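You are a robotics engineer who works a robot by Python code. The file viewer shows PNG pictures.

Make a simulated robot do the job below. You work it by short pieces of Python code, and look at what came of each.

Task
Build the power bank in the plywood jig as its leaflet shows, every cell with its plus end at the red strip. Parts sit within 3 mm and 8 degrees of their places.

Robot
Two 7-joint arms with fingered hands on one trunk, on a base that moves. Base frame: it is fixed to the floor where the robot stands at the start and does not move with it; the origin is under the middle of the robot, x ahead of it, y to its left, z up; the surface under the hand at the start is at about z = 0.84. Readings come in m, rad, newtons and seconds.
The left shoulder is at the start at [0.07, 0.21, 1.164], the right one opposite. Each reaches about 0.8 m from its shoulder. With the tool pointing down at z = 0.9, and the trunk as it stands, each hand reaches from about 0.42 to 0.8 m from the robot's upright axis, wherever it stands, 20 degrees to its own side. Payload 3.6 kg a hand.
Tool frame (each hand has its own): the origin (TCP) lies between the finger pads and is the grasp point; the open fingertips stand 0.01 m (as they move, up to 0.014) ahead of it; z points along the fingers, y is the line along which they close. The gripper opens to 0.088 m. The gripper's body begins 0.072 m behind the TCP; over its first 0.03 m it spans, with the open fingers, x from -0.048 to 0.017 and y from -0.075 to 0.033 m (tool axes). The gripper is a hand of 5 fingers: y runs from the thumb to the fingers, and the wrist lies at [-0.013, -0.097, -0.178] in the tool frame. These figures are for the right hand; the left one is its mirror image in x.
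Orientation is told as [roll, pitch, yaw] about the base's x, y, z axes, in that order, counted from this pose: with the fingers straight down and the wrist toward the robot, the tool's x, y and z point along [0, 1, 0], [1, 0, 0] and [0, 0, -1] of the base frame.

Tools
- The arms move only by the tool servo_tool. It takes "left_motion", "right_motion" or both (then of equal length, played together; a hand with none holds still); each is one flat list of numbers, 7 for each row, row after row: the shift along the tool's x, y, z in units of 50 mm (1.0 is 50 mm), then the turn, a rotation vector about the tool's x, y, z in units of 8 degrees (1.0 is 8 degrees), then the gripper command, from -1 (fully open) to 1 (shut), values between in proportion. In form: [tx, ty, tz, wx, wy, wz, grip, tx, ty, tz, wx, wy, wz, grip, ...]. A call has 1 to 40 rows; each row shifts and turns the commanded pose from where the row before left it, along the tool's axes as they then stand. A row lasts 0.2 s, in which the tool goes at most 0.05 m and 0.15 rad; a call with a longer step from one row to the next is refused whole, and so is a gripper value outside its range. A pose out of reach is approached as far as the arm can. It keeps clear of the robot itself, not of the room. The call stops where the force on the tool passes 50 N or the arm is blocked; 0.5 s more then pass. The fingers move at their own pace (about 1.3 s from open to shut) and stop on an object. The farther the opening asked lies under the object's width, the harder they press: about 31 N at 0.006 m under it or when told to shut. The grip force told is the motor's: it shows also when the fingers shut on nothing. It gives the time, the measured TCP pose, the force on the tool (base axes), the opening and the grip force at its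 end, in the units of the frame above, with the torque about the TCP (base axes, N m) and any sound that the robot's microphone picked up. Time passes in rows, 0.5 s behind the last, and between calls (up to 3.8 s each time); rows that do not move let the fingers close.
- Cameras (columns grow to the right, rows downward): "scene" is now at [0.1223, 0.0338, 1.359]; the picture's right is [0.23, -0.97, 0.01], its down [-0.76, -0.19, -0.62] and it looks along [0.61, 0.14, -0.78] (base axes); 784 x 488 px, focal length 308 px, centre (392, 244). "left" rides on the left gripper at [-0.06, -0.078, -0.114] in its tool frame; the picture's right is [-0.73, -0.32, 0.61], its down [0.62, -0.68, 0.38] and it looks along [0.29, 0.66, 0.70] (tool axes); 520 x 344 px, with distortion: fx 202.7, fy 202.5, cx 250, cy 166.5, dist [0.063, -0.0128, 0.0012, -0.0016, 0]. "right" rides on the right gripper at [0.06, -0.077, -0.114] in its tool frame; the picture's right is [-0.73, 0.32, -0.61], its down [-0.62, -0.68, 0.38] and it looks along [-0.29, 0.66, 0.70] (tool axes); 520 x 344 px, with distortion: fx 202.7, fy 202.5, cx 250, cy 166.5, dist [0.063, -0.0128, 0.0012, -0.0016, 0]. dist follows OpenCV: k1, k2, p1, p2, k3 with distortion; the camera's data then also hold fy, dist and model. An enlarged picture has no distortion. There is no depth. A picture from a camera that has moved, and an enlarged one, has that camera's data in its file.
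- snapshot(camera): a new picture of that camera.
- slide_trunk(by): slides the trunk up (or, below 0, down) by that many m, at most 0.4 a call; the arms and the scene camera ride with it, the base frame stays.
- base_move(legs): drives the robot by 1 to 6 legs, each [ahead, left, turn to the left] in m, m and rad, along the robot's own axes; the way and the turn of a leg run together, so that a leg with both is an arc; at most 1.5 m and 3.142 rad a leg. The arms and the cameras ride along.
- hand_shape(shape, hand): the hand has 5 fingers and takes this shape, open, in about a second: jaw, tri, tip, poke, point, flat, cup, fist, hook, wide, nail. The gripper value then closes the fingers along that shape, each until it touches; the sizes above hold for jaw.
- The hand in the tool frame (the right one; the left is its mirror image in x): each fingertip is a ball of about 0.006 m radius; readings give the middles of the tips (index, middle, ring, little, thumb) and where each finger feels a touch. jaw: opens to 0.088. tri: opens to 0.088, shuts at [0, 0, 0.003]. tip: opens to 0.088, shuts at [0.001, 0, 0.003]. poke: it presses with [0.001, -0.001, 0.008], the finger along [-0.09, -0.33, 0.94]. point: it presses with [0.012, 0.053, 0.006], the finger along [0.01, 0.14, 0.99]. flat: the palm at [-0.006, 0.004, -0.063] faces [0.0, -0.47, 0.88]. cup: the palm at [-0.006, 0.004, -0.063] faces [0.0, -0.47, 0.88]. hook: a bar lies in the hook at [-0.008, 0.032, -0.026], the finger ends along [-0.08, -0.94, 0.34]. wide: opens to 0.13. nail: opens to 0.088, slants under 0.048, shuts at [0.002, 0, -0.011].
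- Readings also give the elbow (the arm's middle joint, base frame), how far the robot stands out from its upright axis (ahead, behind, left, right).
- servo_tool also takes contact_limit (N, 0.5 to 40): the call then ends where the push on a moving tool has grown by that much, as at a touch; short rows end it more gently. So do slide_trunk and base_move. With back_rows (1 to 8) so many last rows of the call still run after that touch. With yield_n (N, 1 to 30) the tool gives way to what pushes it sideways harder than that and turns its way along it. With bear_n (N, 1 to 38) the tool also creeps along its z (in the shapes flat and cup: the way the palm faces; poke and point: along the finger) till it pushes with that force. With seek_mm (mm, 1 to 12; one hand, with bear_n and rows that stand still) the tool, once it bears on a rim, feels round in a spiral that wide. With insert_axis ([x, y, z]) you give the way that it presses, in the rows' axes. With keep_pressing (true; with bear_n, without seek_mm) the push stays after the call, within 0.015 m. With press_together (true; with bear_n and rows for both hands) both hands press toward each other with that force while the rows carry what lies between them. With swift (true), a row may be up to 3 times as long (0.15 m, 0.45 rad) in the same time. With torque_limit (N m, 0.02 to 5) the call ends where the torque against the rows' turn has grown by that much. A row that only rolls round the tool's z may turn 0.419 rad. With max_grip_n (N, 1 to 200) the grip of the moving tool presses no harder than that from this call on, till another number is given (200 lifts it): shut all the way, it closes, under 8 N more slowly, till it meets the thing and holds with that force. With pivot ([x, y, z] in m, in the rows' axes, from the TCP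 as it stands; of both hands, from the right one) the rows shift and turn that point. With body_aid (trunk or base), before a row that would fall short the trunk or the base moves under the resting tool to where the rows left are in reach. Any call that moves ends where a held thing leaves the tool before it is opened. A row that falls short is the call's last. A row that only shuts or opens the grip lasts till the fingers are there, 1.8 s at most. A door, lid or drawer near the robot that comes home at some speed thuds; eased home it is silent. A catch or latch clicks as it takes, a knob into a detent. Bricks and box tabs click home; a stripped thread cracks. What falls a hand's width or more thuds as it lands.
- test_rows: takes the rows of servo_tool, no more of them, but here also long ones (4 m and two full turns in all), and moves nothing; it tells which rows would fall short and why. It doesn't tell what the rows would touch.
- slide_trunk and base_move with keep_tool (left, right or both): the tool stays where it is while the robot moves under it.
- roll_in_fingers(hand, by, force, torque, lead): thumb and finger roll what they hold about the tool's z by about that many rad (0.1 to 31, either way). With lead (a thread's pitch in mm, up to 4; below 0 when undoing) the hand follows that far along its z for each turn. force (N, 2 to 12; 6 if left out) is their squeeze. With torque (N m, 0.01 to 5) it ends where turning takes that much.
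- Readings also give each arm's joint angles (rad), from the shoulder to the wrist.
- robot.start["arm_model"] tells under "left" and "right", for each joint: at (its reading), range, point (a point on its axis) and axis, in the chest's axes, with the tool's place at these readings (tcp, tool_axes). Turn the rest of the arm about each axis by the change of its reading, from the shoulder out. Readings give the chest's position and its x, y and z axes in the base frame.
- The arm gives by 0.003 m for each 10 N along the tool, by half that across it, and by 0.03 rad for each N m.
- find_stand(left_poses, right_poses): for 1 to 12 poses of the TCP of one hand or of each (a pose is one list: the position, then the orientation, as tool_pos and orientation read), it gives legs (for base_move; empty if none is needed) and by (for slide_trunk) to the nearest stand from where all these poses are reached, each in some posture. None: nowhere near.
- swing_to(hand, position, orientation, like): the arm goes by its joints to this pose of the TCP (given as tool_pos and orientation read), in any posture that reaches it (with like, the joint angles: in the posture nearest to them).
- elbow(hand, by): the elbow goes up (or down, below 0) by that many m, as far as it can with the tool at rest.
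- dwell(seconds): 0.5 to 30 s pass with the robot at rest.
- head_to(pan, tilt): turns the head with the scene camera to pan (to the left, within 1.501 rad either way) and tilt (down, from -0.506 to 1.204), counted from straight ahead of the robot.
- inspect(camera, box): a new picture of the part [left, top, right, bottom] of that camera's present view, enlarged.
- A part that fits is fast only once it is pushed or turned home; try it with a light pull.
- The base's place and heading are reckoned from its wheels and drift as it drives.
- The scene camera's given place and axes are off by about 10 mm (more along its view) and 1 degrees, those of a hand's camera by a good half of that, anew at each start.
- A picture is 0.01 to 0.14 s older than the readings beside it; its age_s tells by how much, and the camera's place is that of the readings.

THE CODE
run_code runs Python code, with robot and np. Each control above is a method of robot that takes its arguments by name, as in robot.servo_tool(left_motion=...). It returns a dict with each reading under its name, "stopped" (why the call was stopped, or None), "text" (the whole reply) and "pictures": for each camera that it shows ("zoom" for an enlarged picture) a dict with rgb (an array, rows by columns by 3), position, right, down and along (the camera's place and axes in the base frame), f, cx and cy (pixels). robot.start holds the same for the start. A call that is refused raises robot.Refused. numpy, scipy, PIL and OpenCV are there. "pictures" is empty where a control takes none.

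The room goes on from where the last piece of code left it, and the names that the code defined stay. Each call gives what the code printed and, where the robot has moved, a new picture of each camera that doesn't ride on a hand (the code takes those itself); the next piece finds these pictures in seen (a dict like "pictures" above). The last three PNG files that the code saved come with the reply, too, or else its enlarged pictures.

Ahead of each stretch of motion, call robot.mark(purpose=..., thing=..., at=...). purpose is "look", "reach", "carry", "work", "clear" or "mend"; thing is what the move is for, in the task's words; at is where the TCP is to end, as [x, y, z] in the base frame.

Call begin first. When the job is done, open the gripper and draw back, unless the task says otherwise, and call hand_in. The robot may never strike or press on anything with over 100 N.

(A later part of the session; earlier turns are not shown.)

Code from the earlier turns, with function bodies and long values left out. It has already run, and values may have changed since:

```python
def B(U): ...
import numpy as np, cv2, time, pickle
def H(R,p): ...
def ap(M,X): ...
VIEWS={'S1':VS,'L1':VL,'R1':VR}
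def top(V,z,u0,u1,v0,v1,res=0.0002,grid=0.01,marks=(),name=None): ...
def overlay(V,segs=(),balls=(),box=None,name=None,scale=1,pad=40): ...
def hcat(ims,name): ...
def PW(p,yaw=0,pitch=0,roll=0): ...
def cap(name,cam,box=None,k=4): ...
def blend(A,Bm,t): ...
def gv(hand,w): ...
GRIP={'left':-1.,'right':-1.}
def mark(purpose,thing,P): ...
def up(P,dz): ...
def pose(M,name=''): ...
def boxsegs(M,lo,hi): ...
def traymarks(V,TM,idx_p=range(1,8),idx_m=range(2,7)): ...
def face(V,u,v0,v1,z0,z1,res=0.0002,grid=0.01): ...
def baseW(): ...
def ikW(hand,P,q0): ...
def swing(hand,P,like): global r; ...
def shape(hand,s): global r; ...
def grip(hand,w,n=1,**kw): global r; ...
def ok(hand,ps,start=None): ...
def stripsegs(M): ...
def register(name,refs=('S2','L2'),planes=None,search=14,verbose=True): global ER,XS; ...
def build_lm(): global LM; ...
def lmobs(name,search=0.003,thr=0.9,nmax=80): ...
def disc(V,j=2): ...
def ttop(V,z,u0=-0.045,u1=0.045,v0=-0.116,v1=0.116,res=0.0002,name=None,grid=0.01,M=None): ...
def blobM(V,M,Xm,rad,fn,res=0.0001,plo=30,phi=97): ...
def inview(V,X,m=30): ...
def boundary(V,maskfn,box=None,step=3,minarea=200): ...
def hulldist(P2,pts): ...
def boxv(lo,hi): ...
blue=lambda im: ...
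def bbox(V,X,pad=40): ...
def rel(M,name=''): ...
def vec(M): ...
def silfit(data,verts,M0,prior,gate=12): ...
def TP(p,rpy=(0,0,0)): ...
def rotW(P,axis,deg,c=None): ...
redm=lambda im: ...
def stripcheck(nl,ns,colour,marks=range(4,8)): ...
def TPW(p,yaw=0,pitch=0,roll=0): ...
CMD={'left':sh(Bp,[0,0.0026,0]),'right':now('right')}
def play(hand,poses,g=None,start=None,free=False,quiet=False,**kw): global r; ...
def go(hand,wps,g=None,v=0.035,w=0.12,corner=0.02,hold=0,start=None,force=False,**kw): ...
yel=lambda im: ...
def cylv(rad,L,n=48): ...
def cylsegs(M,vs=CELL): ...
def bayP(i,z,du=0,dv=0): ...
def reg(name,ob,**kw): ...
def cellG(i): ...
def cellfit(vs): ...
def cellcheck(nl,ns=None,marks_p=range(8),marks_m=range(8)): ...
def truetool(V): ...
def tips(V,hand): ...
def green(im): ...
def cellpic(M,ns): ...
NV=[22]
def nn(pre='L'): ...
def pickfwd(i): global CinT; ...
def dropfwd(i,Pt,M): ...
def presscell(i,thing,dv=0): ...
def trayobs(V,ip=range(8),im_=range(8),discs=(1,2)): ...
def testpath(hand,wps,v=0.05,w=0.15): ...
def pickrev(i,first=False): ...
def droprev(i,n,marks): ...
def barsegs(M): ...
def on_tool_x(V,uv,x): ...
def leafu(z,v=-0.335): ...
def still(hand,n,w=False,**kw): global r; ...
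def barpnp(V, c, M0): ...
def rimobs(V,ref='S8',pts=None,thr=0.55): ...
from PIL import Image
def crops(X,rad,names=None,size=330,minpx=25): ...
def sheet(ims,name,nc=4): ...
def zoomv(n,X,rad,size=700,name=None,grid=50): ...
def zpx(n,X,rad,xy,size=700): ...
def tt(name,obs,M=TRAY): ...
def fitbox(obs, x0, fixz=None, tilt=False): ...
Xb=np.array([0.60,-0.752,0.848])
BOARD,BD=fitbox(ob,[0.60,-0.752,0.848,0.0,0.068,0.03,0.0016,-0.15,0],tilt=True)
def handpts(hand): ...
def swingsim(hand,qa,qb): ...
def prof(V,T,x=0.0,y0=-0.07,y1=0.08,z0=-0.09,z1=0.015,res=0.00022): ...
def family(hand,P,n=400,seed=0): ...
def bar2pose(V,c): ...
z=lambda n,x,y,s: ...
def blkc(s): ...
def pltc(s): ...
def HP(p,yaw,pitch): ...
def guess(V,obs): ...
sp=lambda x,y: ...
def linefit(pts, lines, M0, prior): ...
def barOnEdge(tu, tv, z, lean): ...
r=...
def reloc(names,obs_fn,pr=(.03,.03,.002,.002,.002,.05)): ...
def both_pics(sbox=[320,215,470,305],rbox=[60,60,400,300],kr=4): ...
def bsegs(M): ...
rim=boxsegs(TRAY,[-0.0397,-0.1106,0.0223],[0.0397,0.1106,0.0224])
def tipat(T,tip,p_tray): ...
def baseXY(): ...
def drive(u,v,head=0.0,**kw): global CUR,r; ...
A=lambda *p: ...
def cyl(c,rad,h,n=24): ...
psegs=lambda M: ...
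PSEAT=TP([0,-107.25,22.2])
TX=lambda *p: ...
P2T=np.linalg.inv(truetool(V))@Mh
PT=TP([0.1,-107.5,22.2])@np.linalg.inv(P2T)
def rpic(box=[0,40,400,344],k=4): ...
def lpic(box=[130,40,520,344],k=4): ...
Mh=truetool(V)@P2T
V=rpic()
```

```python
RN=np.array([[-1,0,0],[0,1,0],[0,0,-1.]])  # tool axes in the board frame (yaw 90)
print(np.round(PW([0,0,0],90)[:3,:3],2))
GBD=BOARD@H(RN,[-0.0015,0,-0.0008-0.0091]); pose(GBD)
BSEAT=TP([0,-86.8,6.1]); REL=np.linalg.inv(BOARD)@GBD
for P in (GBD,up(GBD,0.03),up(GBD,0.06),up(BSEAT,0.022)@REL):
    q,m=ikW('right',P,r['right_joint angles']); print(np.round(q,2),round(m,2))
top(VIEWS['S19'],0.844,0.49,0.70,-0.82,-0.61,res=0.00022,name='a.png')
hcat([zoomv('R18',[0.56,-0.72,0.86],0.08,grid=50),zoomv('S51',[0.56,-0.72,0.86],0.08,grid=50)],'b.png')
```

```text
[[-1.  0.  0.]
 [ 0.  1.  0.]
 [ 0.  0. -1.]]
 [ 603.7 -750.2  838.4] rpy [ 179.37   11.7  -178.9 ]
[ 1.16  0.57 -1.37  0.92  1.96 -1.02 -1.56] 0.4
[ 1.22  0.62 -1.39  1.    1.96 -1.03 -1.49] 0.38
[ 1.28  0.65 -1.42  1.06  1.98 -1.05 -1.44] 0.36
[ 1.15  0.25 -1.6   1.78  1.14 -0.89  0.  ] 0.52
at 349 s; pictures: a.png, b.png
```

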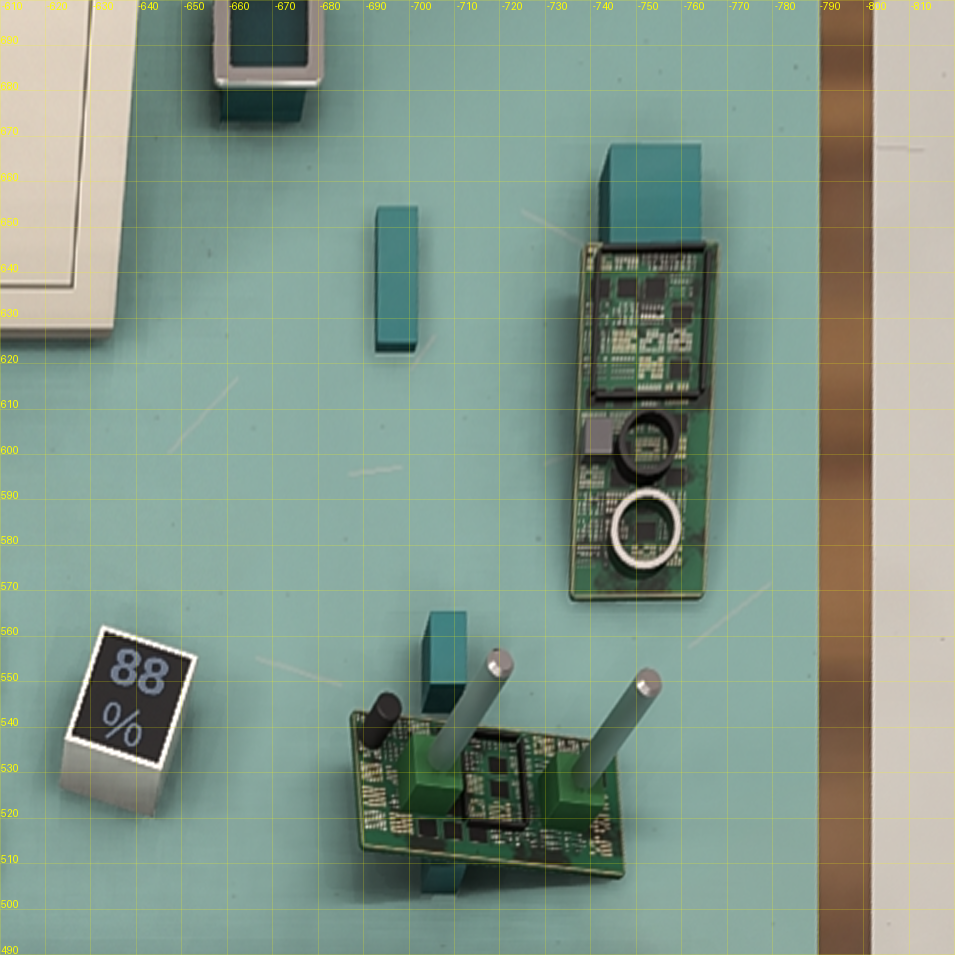

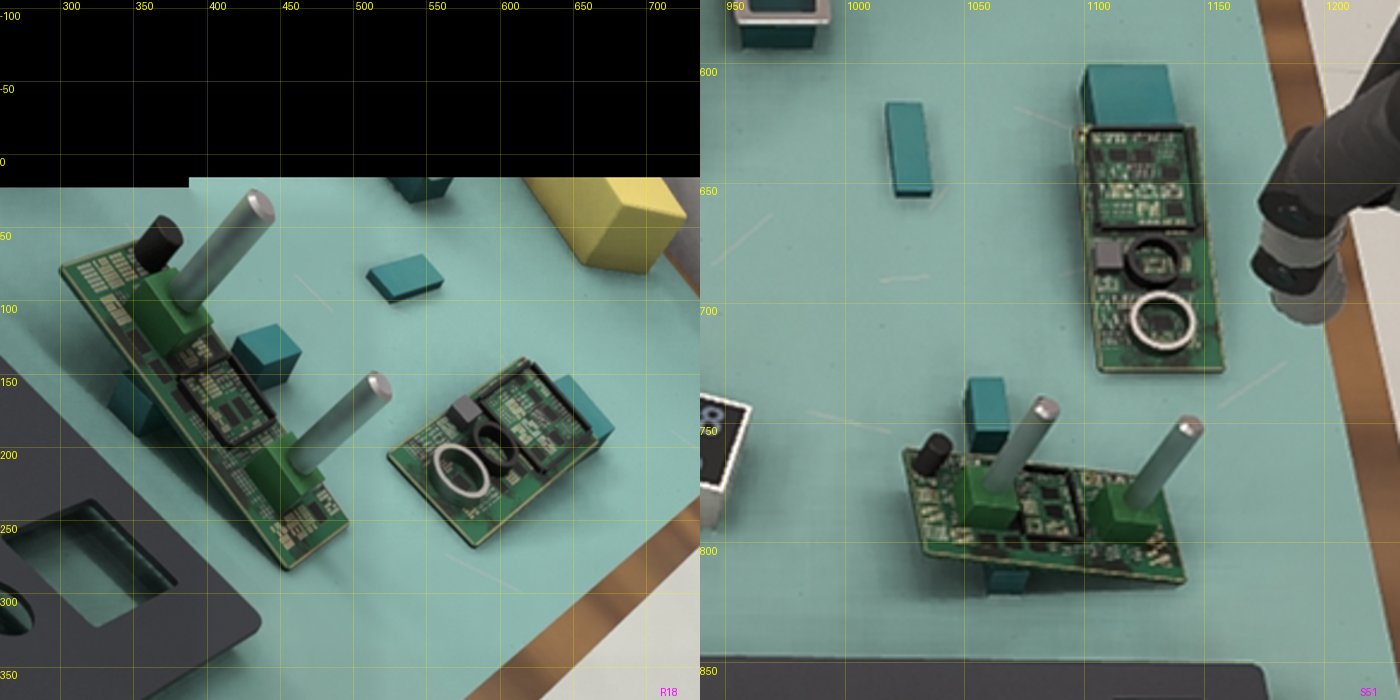

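```python
CMD['right']=truetool(V); C=CMD['right'].copy()
mark('clear','port plate',up(C,0.04))
grip('right',0.016)
go('right',[up(C,0.04)],v=0.025)
shape('right','nail')
mark('reach','board',GBD)
go('right',[PW([0.47,-0.60,0.935],88,-5),up(GBD,0.085),GBD@H(np.eye(3),[0,0,-0.018])],g=gv('right',0.040),v=0.04,corner=0.04)
V=rpic([0,40,400,344]); print(r['right_fingertips'],r['right_joint angles']); pose(truetool(V))
bdsegs=lambda M:boxsegs(M,[-BD[0]/2,-BD[1]/2,-0.0016],[BD[0]/2,BD[1]/2,0])+[ap(M,c) for c in (cyl([-0.0229,0.0003,0.0048],0.00765,0)[0],cyl([-0.0062,0.0006,0.0047],0.00635,0)[0])]
overlay(V,bdsegs(BOARD),balls=[(p,0.0055) for p in tips(V,'right')[[0,4]]],name='a.png',scale=2,pad=80)
```

```text
right at [ 346.2 -458.9  872.8] rpy [ 0.4 -0.6 85.2] w 18.1 f 0.1 F [ 0.2  0.  -0.8] | stopped: None
    right joints allow a turn about the tool's z of: [0.873, -1.92]
    tips [[7.6, 13.7, 2.9], [-8.0, 13.9, 3.2], [-20.2, -5.5, -48.3], [-30.7, -5.9, -53.3], [0.0, -14.3, 1.8]]
right at [ 348.5 -458.4  907.9] rpy [ 0.4 -0.6 85.2] w 18.1 f 0.2 F [-0.3 -0.4  0.3] err [ 0.1  1.  -4.4] mm [-0.05  0.15 -0.01] deg | stopped: None
    right joints allow a turn about the tool's z of: [2.094, -1.92]
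nail 0.0809 [[0.0008, 0.0488, 0.0025], [-0.0086, -0.0042, -0.0364], [-0.0209, -0.0065, -0.0465], [-0.0299, -0.0068, -0.0523], [0.0003, -0.05, 0.0011]]
right at [ 598.  -749.6  850.4] rpy [-11.3  -0.5  91.4] w 40.9 f 0.0 F [ 0.1 -0.1 -0.7] err [-2.1  0.9 -5.6] mm [-0.18  0.38  0.19] deg | stopped: None
    right joints allow a turn about the tool's z of: [0.698, -0.349]
reg R104 52 mrad med 0.38 max 1.69 dx [-1.  -0.3  0.3 -0.5  1.4  0.6]
R104
[[0.0008, 0.026, -0.011], [-0.008, -0.0027, -0.0395], [-0.0215, -0.0061, -0.0463], [-0.0309, -0.007, -0.051], [0.001, -0.0256, -0.0113]] [1.112, 0.565, -1.218, 0.892, 1.864, -1.103, -1.564]
 [ 600.6 -750.5  850. ] rpy [ 179.36   11.34 -178.71]
at 357 s; pictures: scene, a.png
```

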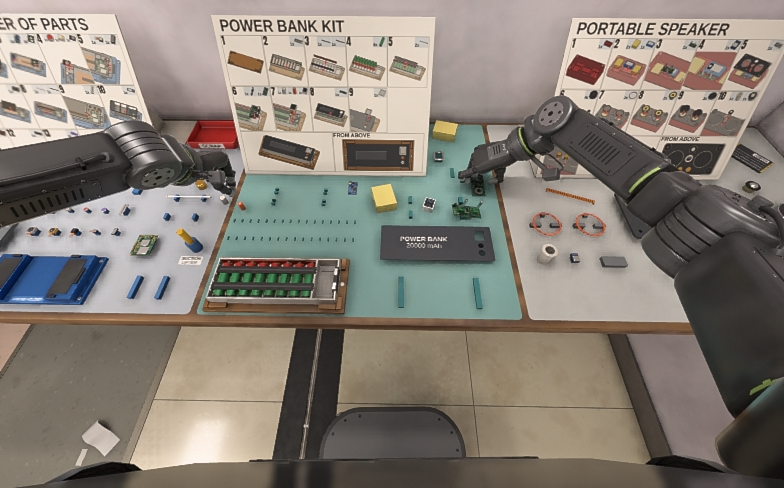

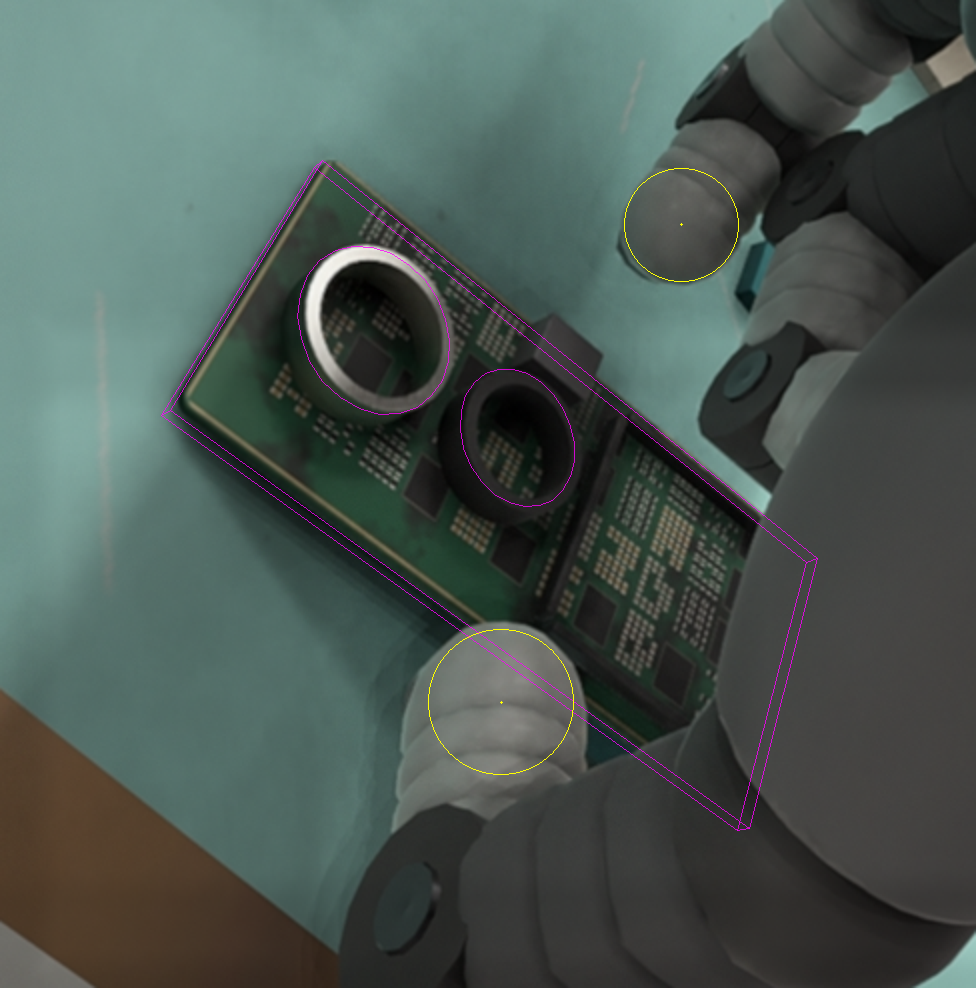

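```python
V=VIEWS['R104']
V6=cap('R105','right',[180,130,320,270],6); V6['dx']=V['dx'].copy()
Xb2=ap(BOARD,[-0.008,0,0]); zoomv('R105',Xb2,0.03,size=1100,grid=0,name='a.png')
S=cap('S56','scene',[330,120,520,230],6); reg('S56',lmobs('S56')); zoomv('S56',Xb,0.045,grid=0,name='b.png')
```

```text
reg S56 44 mrad med 0.09 max 0.36 dx [ 0.1 -0.1  0.5 -0.7  0.6 -0.2]
at 357 s; pictures: a.png, b.png
```

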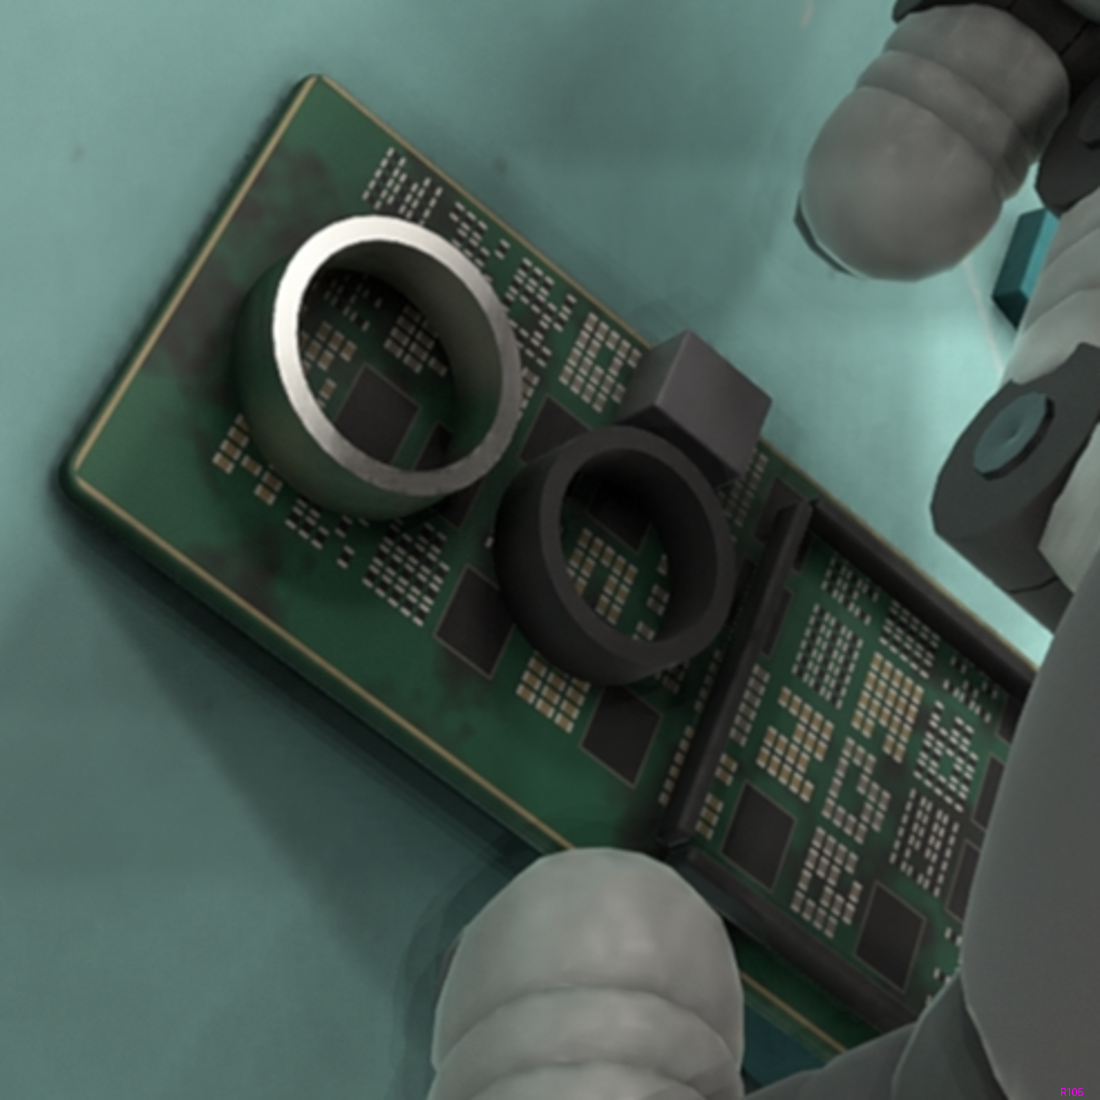

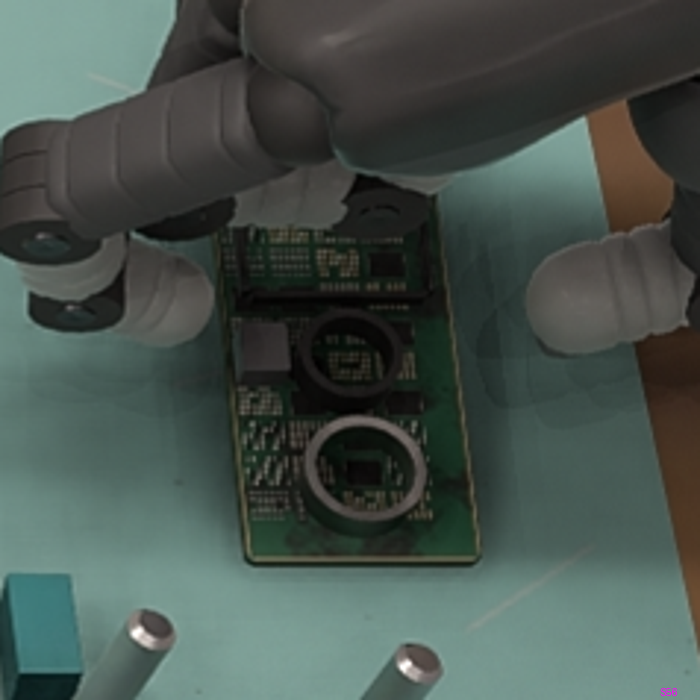

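```python
zr=lambda x,y:zpx('R105',Xb2,0.03,(x,y),1100); zs=lambda x,y:zpx('S56',Xb,0.045,(x,y)); z19=lambda x,y:zpx('S19',Xb,0.045,(x,y)); z2=lambda x,y:zpx('R2',Xb,0.045,(x,y))
PTS={}
PTS['FL']=tt('gold FL',[zr(316,76),zs(250,558)],BOARD); PTS['FR']=tt('gold FR',[zr(71,471),zs(477,558)],BOARD)
PTS['sil']=tt('silver',[zr(398,355),zs(365,470)],BOARD); PTS['blk']=tt('black',[zr(637,547),zs(351,356)],BOARD); PTS['ind']=tt('inductor',[zr(712,402),zs(263,346)],BOARD)
tt('chip',[zr(620,737),zs(401,335)],BOARD); tt('chip socket',[zr(758,836),zs(387,264)],BOARD); tt('chip in ring',[zr(374,418),zs(365,472)],BOARD)
tt('silver',[zr(398,355),zs(365,470),z19(364,472),z2(257,475)],BOARD)
T=truetool(V); print('tool in board',np.round(ap(np.linalg.inv(BOARD),T[:3,3])*1000,1))
hcat([ttop(VIEWS['R105'],zz,u0=-0.038,u1=0.024,v0=-0.019,v1=0.019,res=0.00008,grid=0.005,M=BOARD) for zz in (0.0,0.0047)],'a.png')
```

```text
gold FL [-33.1  14.8   0.7] res [0.9 0.3]
gold FR [-33.4 -13.8   1.3] res [0.8 0.2]
silver [-22.9   0.4   5.1] res [1.5 0.5]
black [-5.9  0.3  4.7] res [2.6 0.8]
inductor [-4.8 11.4  4.6] res [0.2 0.1]
chip [-0.9 -7.6  1.4] res [2.3 0.7]
chip socket [ 9.7 -7.1  0.9] res [0.4 0.1]
chip in ring [-21.   -0.9   1.2] res [0.6 0.2]
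silver [-22.8   0.3   5.1] res [1.2 0.6 0.2 0.3]
tool in board [-2.2 -0.   2.2]
at 357 s; pictures: a.png
```

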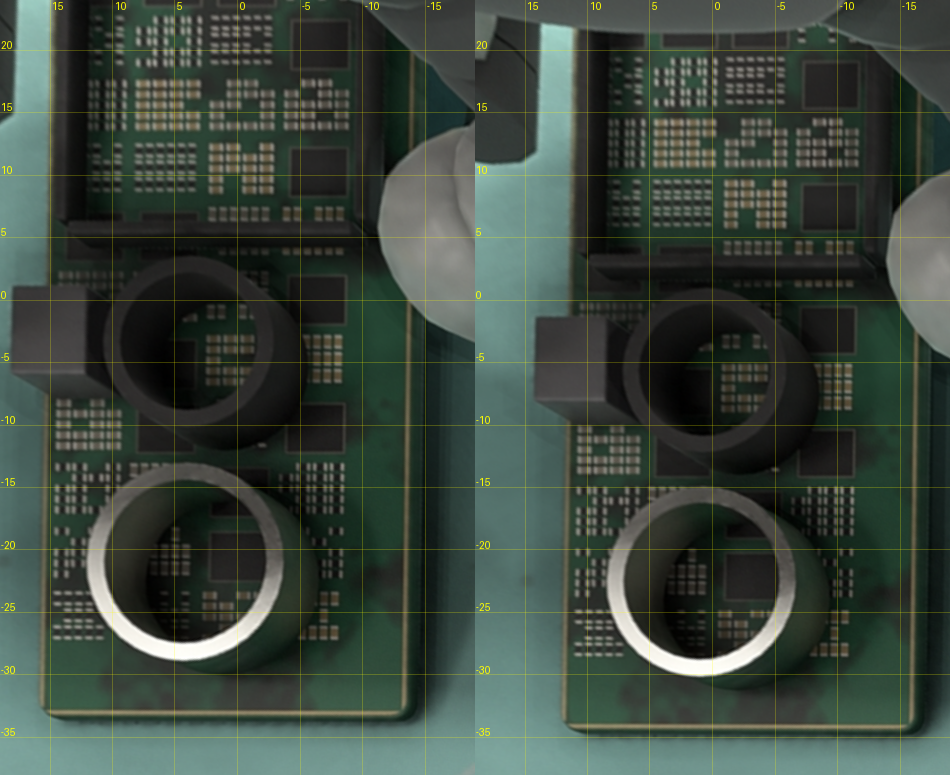

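```python
import inspect as _i
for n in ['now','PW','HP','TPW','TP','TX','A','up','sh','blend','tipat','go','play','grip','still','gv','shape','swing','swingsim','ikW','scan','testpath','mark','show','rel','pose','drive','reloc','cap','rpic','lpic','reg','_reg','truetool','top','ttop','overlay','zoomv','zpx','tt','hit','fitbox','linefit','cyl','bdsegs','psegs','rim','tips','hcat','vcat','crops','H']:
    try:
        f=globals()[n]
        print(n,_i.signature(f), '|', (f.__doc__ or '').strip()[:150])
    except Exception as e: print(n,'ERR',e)
np.set_printoptions(precision=4,suppress=True)
print(BOARD);print(GBD);print(BSEAT);print(REL);print(RN);print(CMD['right']);print(truetool(VIEWS['R104']))
```

```text
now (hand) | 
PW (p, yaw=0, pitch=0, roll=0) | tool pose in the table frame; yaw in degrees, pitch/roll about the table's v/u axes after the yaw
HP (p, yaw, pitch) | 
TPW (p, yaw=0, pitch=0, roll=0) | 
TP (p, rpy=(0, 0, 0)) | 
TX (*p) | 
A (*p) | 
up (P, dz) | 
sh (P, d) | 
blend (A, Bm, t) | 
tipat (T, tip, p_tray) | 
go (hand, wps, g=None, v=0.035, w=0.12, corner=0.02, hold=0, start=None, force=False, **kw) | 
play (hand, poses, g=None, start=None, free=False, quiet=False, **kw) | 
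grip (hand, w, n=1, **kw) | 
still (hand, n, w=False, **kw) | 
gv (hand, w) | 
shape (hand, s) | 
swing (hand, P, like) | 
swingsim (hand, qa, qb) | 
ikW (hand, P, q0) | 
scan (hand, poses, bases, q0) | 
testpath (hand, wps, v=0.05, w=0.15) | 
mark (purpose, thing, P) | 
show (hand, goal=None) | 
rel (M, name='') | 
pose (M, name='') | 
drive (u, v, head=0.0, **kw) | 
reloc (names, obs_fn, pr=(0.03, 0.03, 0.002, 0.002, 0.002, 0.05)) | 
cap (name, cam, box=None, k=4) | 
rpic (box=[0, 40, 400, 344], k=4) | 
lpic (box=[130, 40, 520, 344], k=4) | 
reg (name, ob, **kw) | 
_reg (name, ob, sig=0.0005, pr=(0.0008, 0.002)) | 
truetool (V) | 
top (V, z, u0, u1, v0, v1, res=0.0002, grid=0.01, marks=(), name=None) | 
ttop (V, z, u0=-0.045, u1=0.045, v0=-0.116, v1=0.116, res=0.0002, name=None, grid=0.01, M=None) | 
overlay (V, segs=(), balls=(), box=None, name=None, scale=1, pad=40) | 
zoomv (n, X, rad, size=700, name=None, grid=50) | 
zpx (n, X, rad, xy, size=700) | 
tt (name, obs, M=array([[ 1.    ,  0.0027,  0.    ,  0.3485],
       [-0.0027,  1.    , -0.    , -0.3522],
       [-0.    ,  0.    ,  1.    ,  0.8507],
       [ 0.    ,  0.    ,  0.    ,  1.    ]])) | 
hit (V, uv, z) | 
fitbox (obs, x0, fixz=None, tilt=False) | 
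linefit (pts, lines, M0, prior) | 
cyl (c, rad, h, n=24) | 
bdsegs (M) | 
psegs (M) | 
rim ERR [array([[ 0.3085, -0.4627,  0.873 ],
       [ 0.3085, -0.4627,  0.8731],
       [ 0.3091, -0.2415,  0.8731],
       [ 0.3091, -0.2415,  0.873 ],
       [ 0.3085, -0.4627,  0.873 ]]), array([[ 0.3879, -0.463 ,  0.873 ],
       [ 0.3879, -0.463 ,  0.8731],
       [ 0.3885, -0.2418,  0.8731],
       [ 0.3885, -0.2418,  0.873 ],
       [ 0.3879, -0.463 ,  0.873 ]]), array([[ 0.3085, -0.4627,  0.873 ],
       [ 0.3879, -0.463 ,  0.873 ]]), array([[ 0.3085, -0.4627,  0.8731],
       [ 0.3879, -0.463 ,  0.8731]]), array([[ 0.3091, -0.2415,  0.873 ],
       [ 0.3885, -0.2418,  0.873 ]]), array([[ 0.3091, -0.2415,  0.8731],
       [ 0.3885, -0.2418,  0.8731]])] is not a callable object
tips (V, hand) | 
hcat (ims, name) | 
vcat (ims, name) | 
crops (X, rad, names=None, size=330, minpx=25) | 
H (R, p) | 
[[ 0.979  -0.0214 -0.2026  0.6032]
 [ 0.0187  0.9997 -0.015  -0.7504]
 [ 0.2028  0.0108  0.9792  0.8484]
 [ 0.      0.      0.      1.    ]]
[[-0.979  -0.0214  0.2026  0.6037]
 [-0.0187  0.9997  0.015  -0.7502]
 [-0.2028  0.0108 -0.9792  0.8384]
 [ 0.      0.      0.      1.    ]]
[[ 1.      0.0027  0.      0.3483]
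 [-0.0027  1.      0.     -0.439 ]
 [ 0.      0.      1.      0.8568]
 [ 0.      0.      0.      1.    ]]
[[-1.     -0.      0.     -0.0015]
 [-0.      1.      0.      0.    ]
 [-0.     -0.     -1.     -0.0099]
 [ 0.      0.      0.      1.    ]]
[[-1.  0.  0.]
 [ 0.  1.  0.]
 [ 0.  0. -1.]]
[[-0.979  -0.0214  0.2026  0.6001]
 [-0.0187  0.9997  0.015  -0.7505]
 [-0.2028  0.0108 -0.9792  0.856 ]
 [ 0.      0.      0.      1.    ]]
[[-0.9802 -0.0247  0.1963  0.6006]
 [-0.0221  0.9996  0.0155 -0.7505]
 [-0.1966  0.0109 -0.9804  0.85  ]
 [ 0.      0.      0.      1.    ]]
at 357 s; pictures: none, as the robot has not moved
```

```python
V=VIEWS['R104']
I1=overlay(V,segs=bdsegs(BOARD),scale=1)
print(I1.size)
I1.save('a.png')
S=cap('S57','scene')
Image.fromarray(S['img']).save('b.png')
S=cap('S58','scene',[200,225,380,320],6)
Image.fromarray(S['img']).save('c.png')
```

```text
(408, 414)
at 357 s; pictures: a.png, c.png
```

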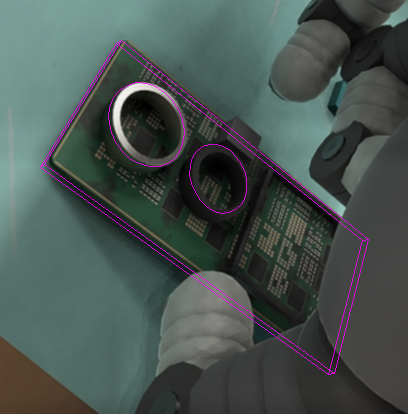

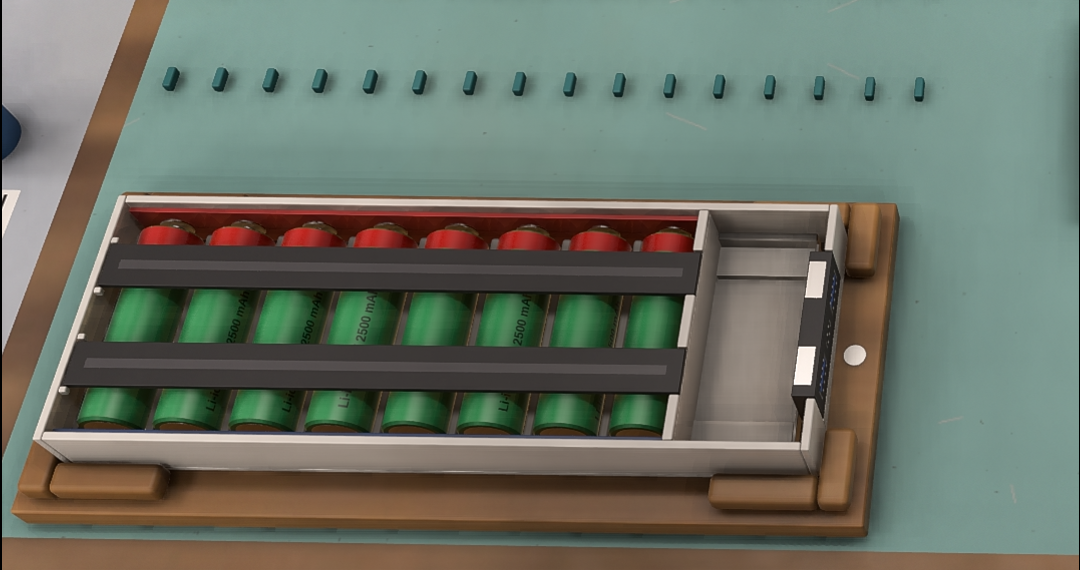

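```python
V=VIEWS['R104']
BOARD1=BOARD@H(np.eye(3),[0,0.0004,0.0010])
a=ttop(V,0.0,-0.04,0.04,-0.025,0.025,res=0.0001,M=BOARD1,grid=0.005)
b=ttop(V,0.0038,-0.04,0.04,-0.025,0.025,res=0.0001,M=BOARD1,grid=0.005)
hcat([a,b],'a.png')
cs=crops(BOARD1[:3,3],0.045,size=400,minpx=60)
print(len(cs))
from PIL import Image
def grid_(ims,nc,name):
    w,h=ims[0].size; nr=(len(ims)+nc-1)//nc; I=Image.new('RGB',(w*nc,h*nr))
    for i,m in enumerate(ims): I.paste(m,((i%nc)*w,(i//nc)*h))
    I.save(name)
grid_(cs[-12:],4,'b.png')
```

```text
28
at 357 s; pictures: a.png, b.png
```

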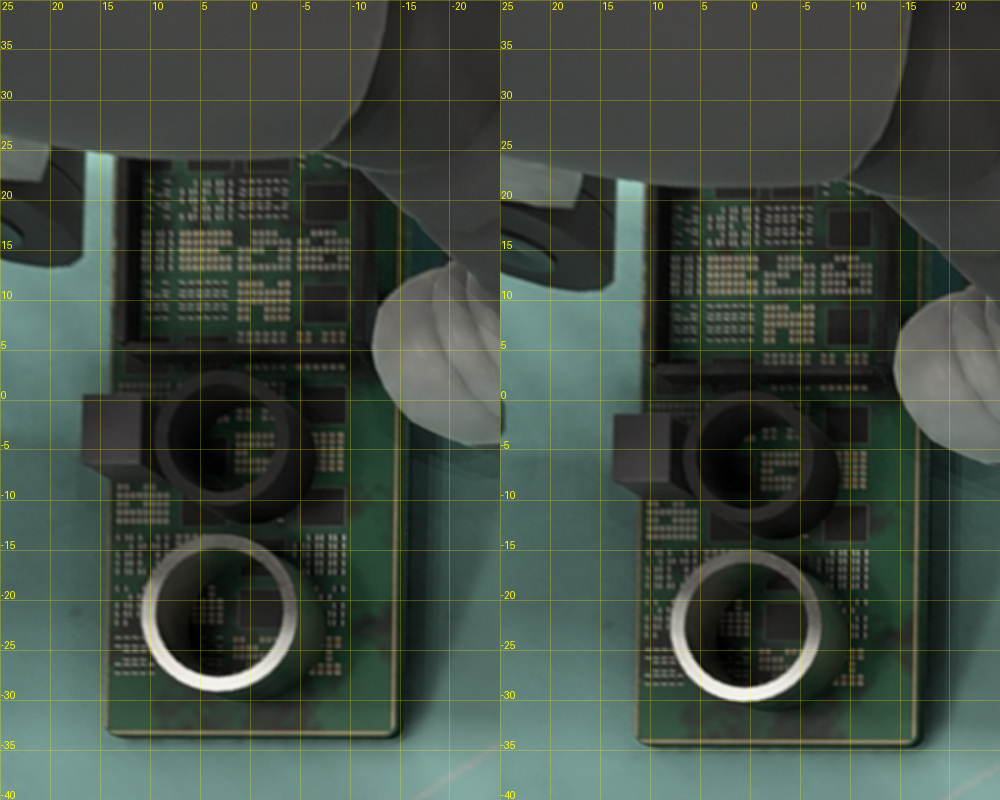

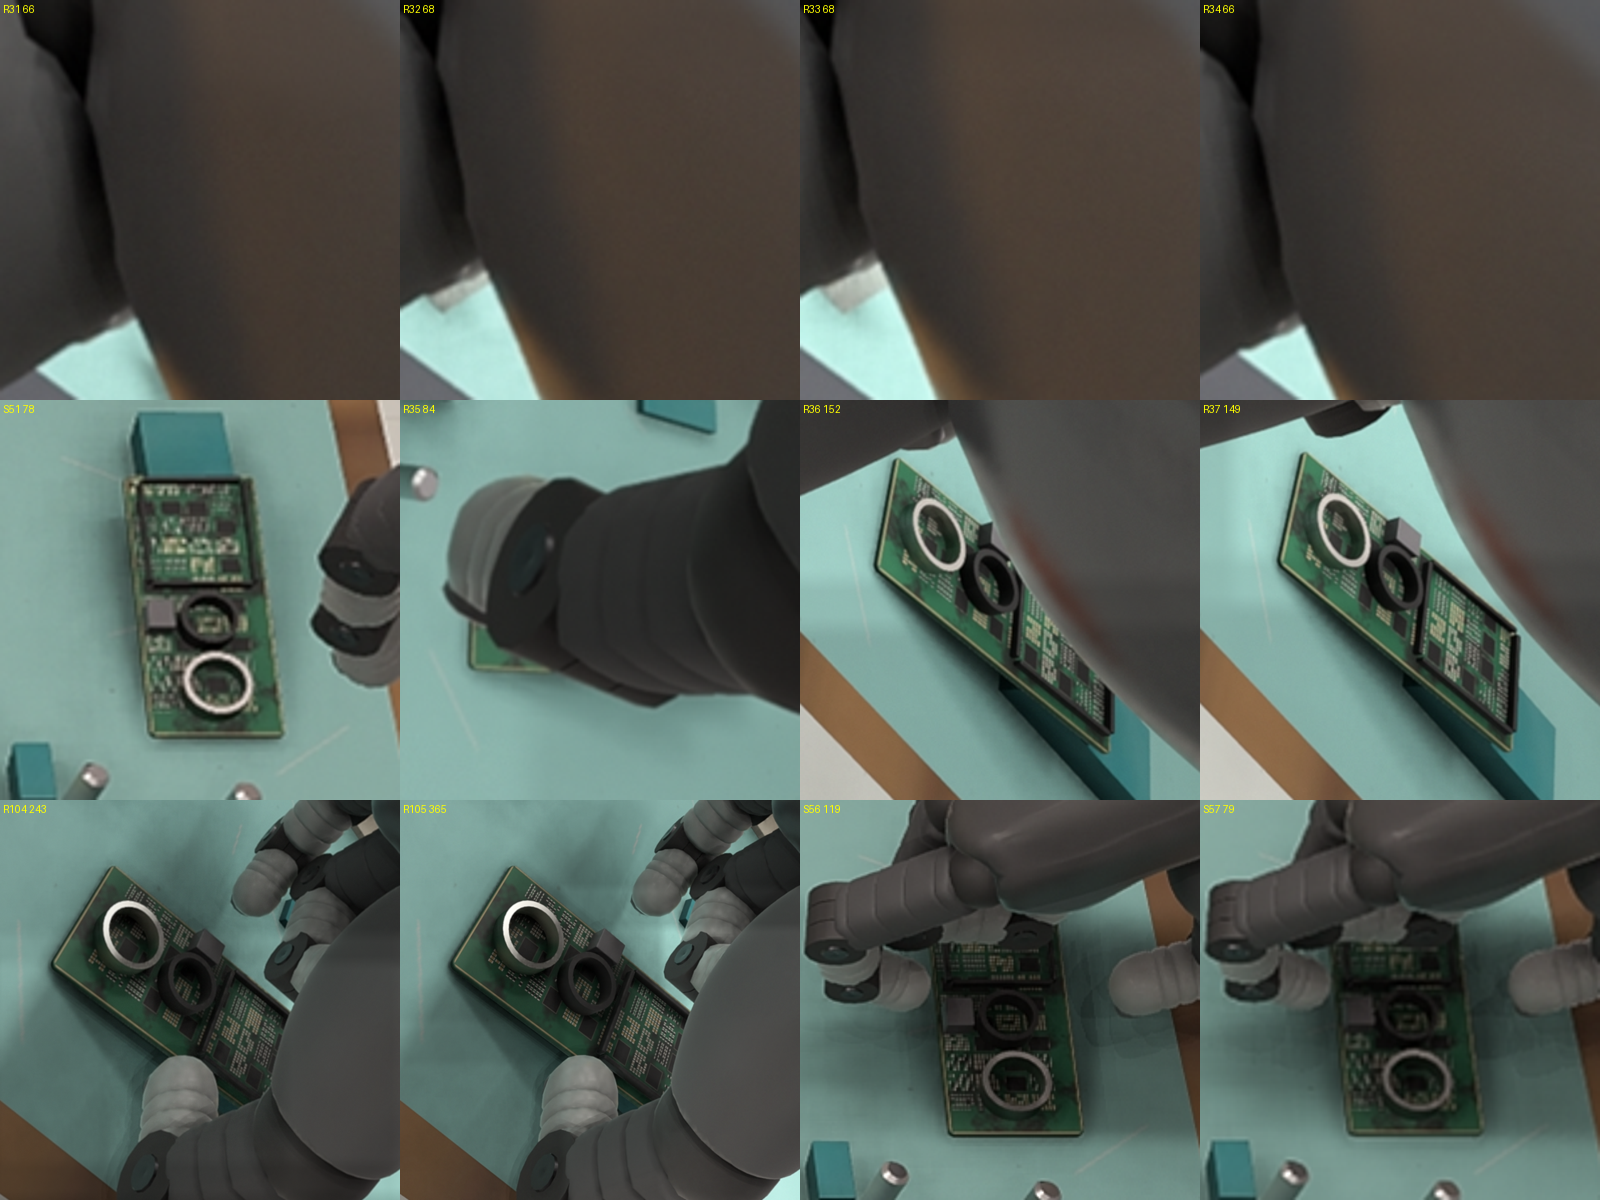

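```python
BOARD0=BOARD.copy(); BOARD=BOARD1
REL=H(RN,[-0.0010,0,-0.0099]); GBD=BOARD@REL
CMD['right']=truetool(VIEWS['R104'])
mark('reach','green board',GBD)
go('right',[GBD],v=0.006,contact_limit=3)
V=rpic(); T=truetool(V); pose(np.linalg.inv(BOARD)@T,'tool in board')
print(np.round(ap(np.linalg.inv(BOARD),tips(V,'right'))*1000,1))
overlay(V,segs=bdsegs(BOARD),balls=[(t,0.006) for t in tips(V,'right')[[0,4]]],scale=2,name='a.png')
```

```text
right at [ 604.3 -749.2  840.4] rpy [-11.9  -0.6  91. ] w 40.9 f 0.0 F [-0.4 -1.1  0.1] err [0.2 0.6 1. ] mm [ 0.01 -0.19 -0.27] deg | stopped: None
    right joints allow a turn about the tool's z of: [0.698, -0.349]
reg R105 42 mrad med 0.56 max 2.98 dx [-1.   0.6 -1.2  0.3  1.5 -1.9]
R105
tool in board [-0.5  0.1 -8.4] rpy [180.     0.18 179.75]
[[ -1.2  26.1   2.6]
 [  7.4  -2.6  31.1]
 [ 20.8  -6.1  37.9]
 [ 30.2  -7.   42.7]
 [ -1.6 -25.5   2.9]]
at 359 s; pictures: scene, a.png
```

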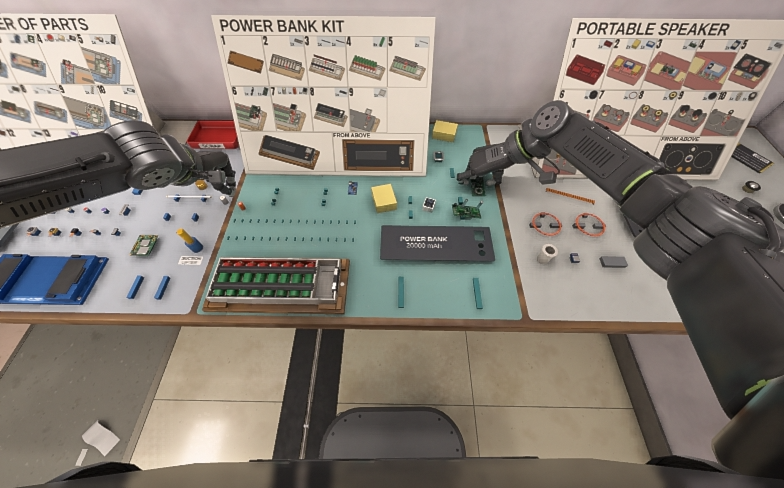

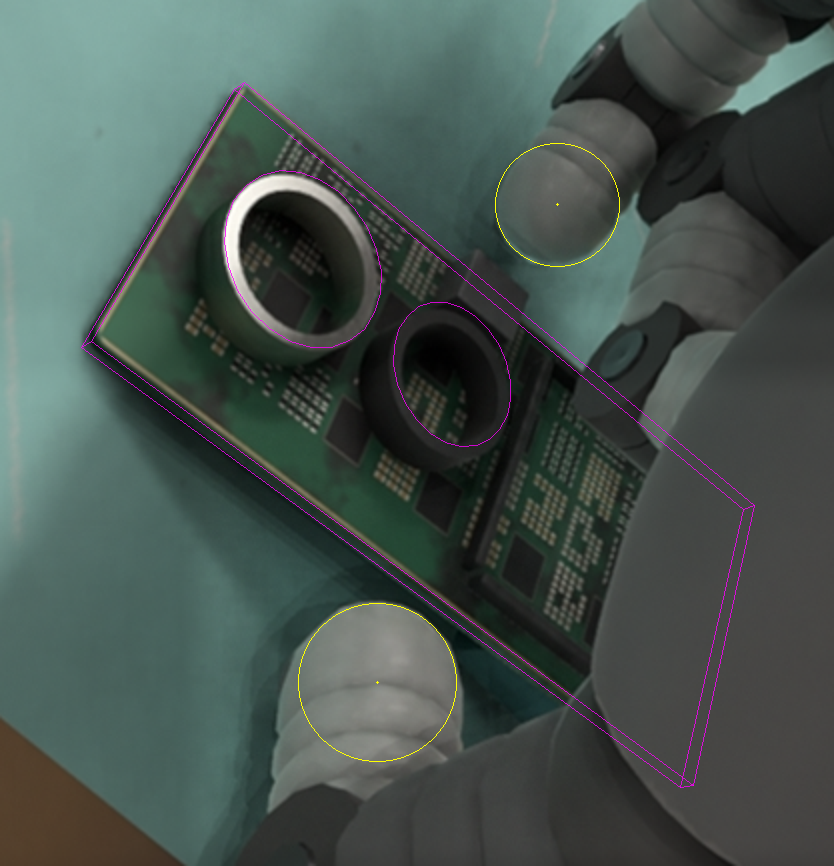

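```python
P=CMD['right']@H(np.eye(3),[0,0,0.0013])
play('right',[P,P],g=[GRIP['right'],gv('right',0.035)],max_grip_n=5)
grip('right',None,1,max_grip_n=5)
print([l for l in r['text'].split('\n') if 'touch' in l or 'heard' in l])
V=rpic(); T=truetool(V); pose(np.linalg.inv(BOARD)@T,'tool in board')
print(np.round(ap(np.linalg.inv(BOARD),tips(V,'right'))*1000,1))
overlay(V,segs=bdsegs(BOARD),balls=[(t,0.006) for t in tips(V,'right')[[0,4]]],scale=2,name='a.png')
```

```text
right at [ 603.9 -747.1  839. ] rpy [-11.8  -0.6  91. ] w 33.9 f 0.1 F [-0.2  0.8 -0.4] err [-0.4  2.7  0.8] mm [ 0.01 -0.14 -0.27] deg | stopped: None
    right joints allow a turn about the tool's z of: [0.698, -0.349]
right at [ 602.6 -747.3  840.2] rpy [-11.9  -0.7  91. ] w 26.2 f 5.3 F [-0.7 -1.   2.5] | stopped: None
    right_touch: [[0.0013, 0.0147, -0.0083], -, -, -, [0.0015, -0.0158, -0.0089]]
    right joints allow a turn about the tool's z of: [0.698, -0.349]
    tips [[2.4, 17.8, -10.6], [-6.8, -3.3, -42.9], [-21.2, -5.5, -49.2], [-29.8, -6.6, -53.5], [0.1, -20.0, -11.9]]
['right_touch: [[0.0013, 0.0147, -0.0083], -, -, -, [0.0015, -0.0158, -0.0089]]']
reg R106 45 mrad med 0.44 max 5.10 dx [-0.2  0.8 -0.3 -0.2  1.7  0. ]
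R106
tool in board [-0.6  0.9 -9.1] rpy [179.98   0.3  179.73]
[[ -2.9  18.7   1.5]
 [  6.   -2.5  33.9]
 [ 20.4  -4.7  40.3]
 [ 28.9  -5.9  44.6]
 [ -0.8 -19.1   2.8]]
at 361 s; pictures: scene, a.png
```

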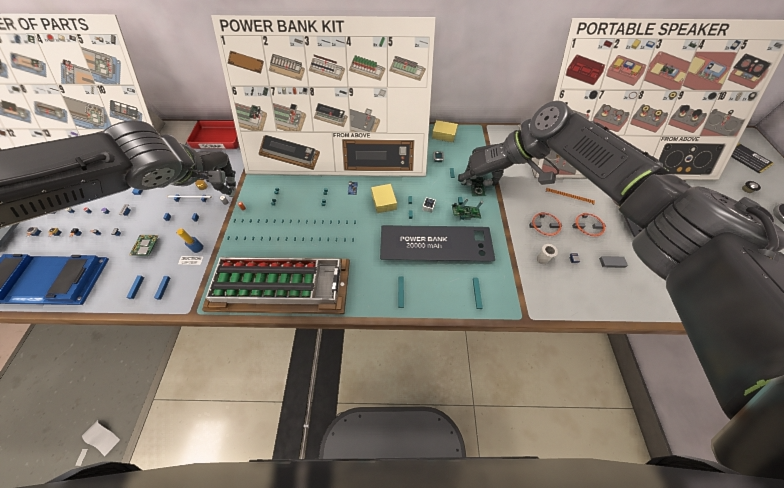

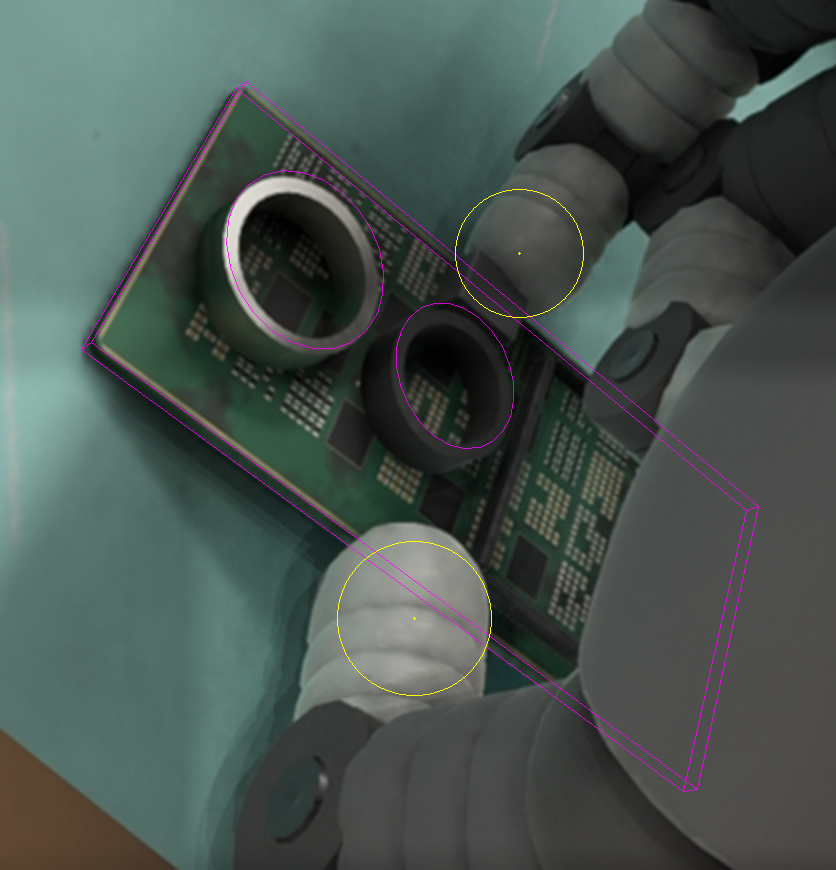

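```python
GB0=CMD['right'].copy()
mark('carry','green board',TP([0,-86.8,30]))
go('right',[up(GB0,0.012)],v=0.006)
print([l for l in r['text'].split('\n') if 'touch' in l or 'heard' in l]); print(np.round(np.array(r['right_fingertips'])*1000,1)[[0,4]])
V=rpic(); T=truetool(V); pose(np.linalg.inv(BOARD)@T,'tool in board')
Bh=T@np.linalg.inv(H(RN,[-0.0006,0.0009,-0.0088]))
overlay(V,segs=bdsegs(Bh),balls=[(t,0.006) for t in tips(V,'right')[[0,4]]],scale=2,name='a.png')
```

```text
right at [ 603.  -746.5  852.3] rpy [-11.8  -0.6  91. ] w 23.6 f 5.4 F [ 0.4  0.5 -1.2] err [-1.3  3.3  2.1] mm [ 0.01 -0.14 -0.27] deg | stopped: None
    right_touch: [[0.001, 0.0139, -0.0068], -, -, -, [0.003, -0.0162, -0.007]]
    right joints allow a turn about the tool's z of: [0.698, -0.349]
['right_touch: [[0.001, 0.0139, -0.0068], -, -, -, [0.003, -0.0162, -0.007]]']
[[  2.4  18.9 -10.6]
 [  2.2 -19.5 -11.2]]
reg R107 48 mrad med 0.38 max 4.63 dx [-1.5  0.8 -0.5 -0.3  1.8  0.4]
R107
tool in board [1.9 2.3 2.2] rpy [-179.98    0.26  179.75]
at 362 s; pictures: scene, a.png
```

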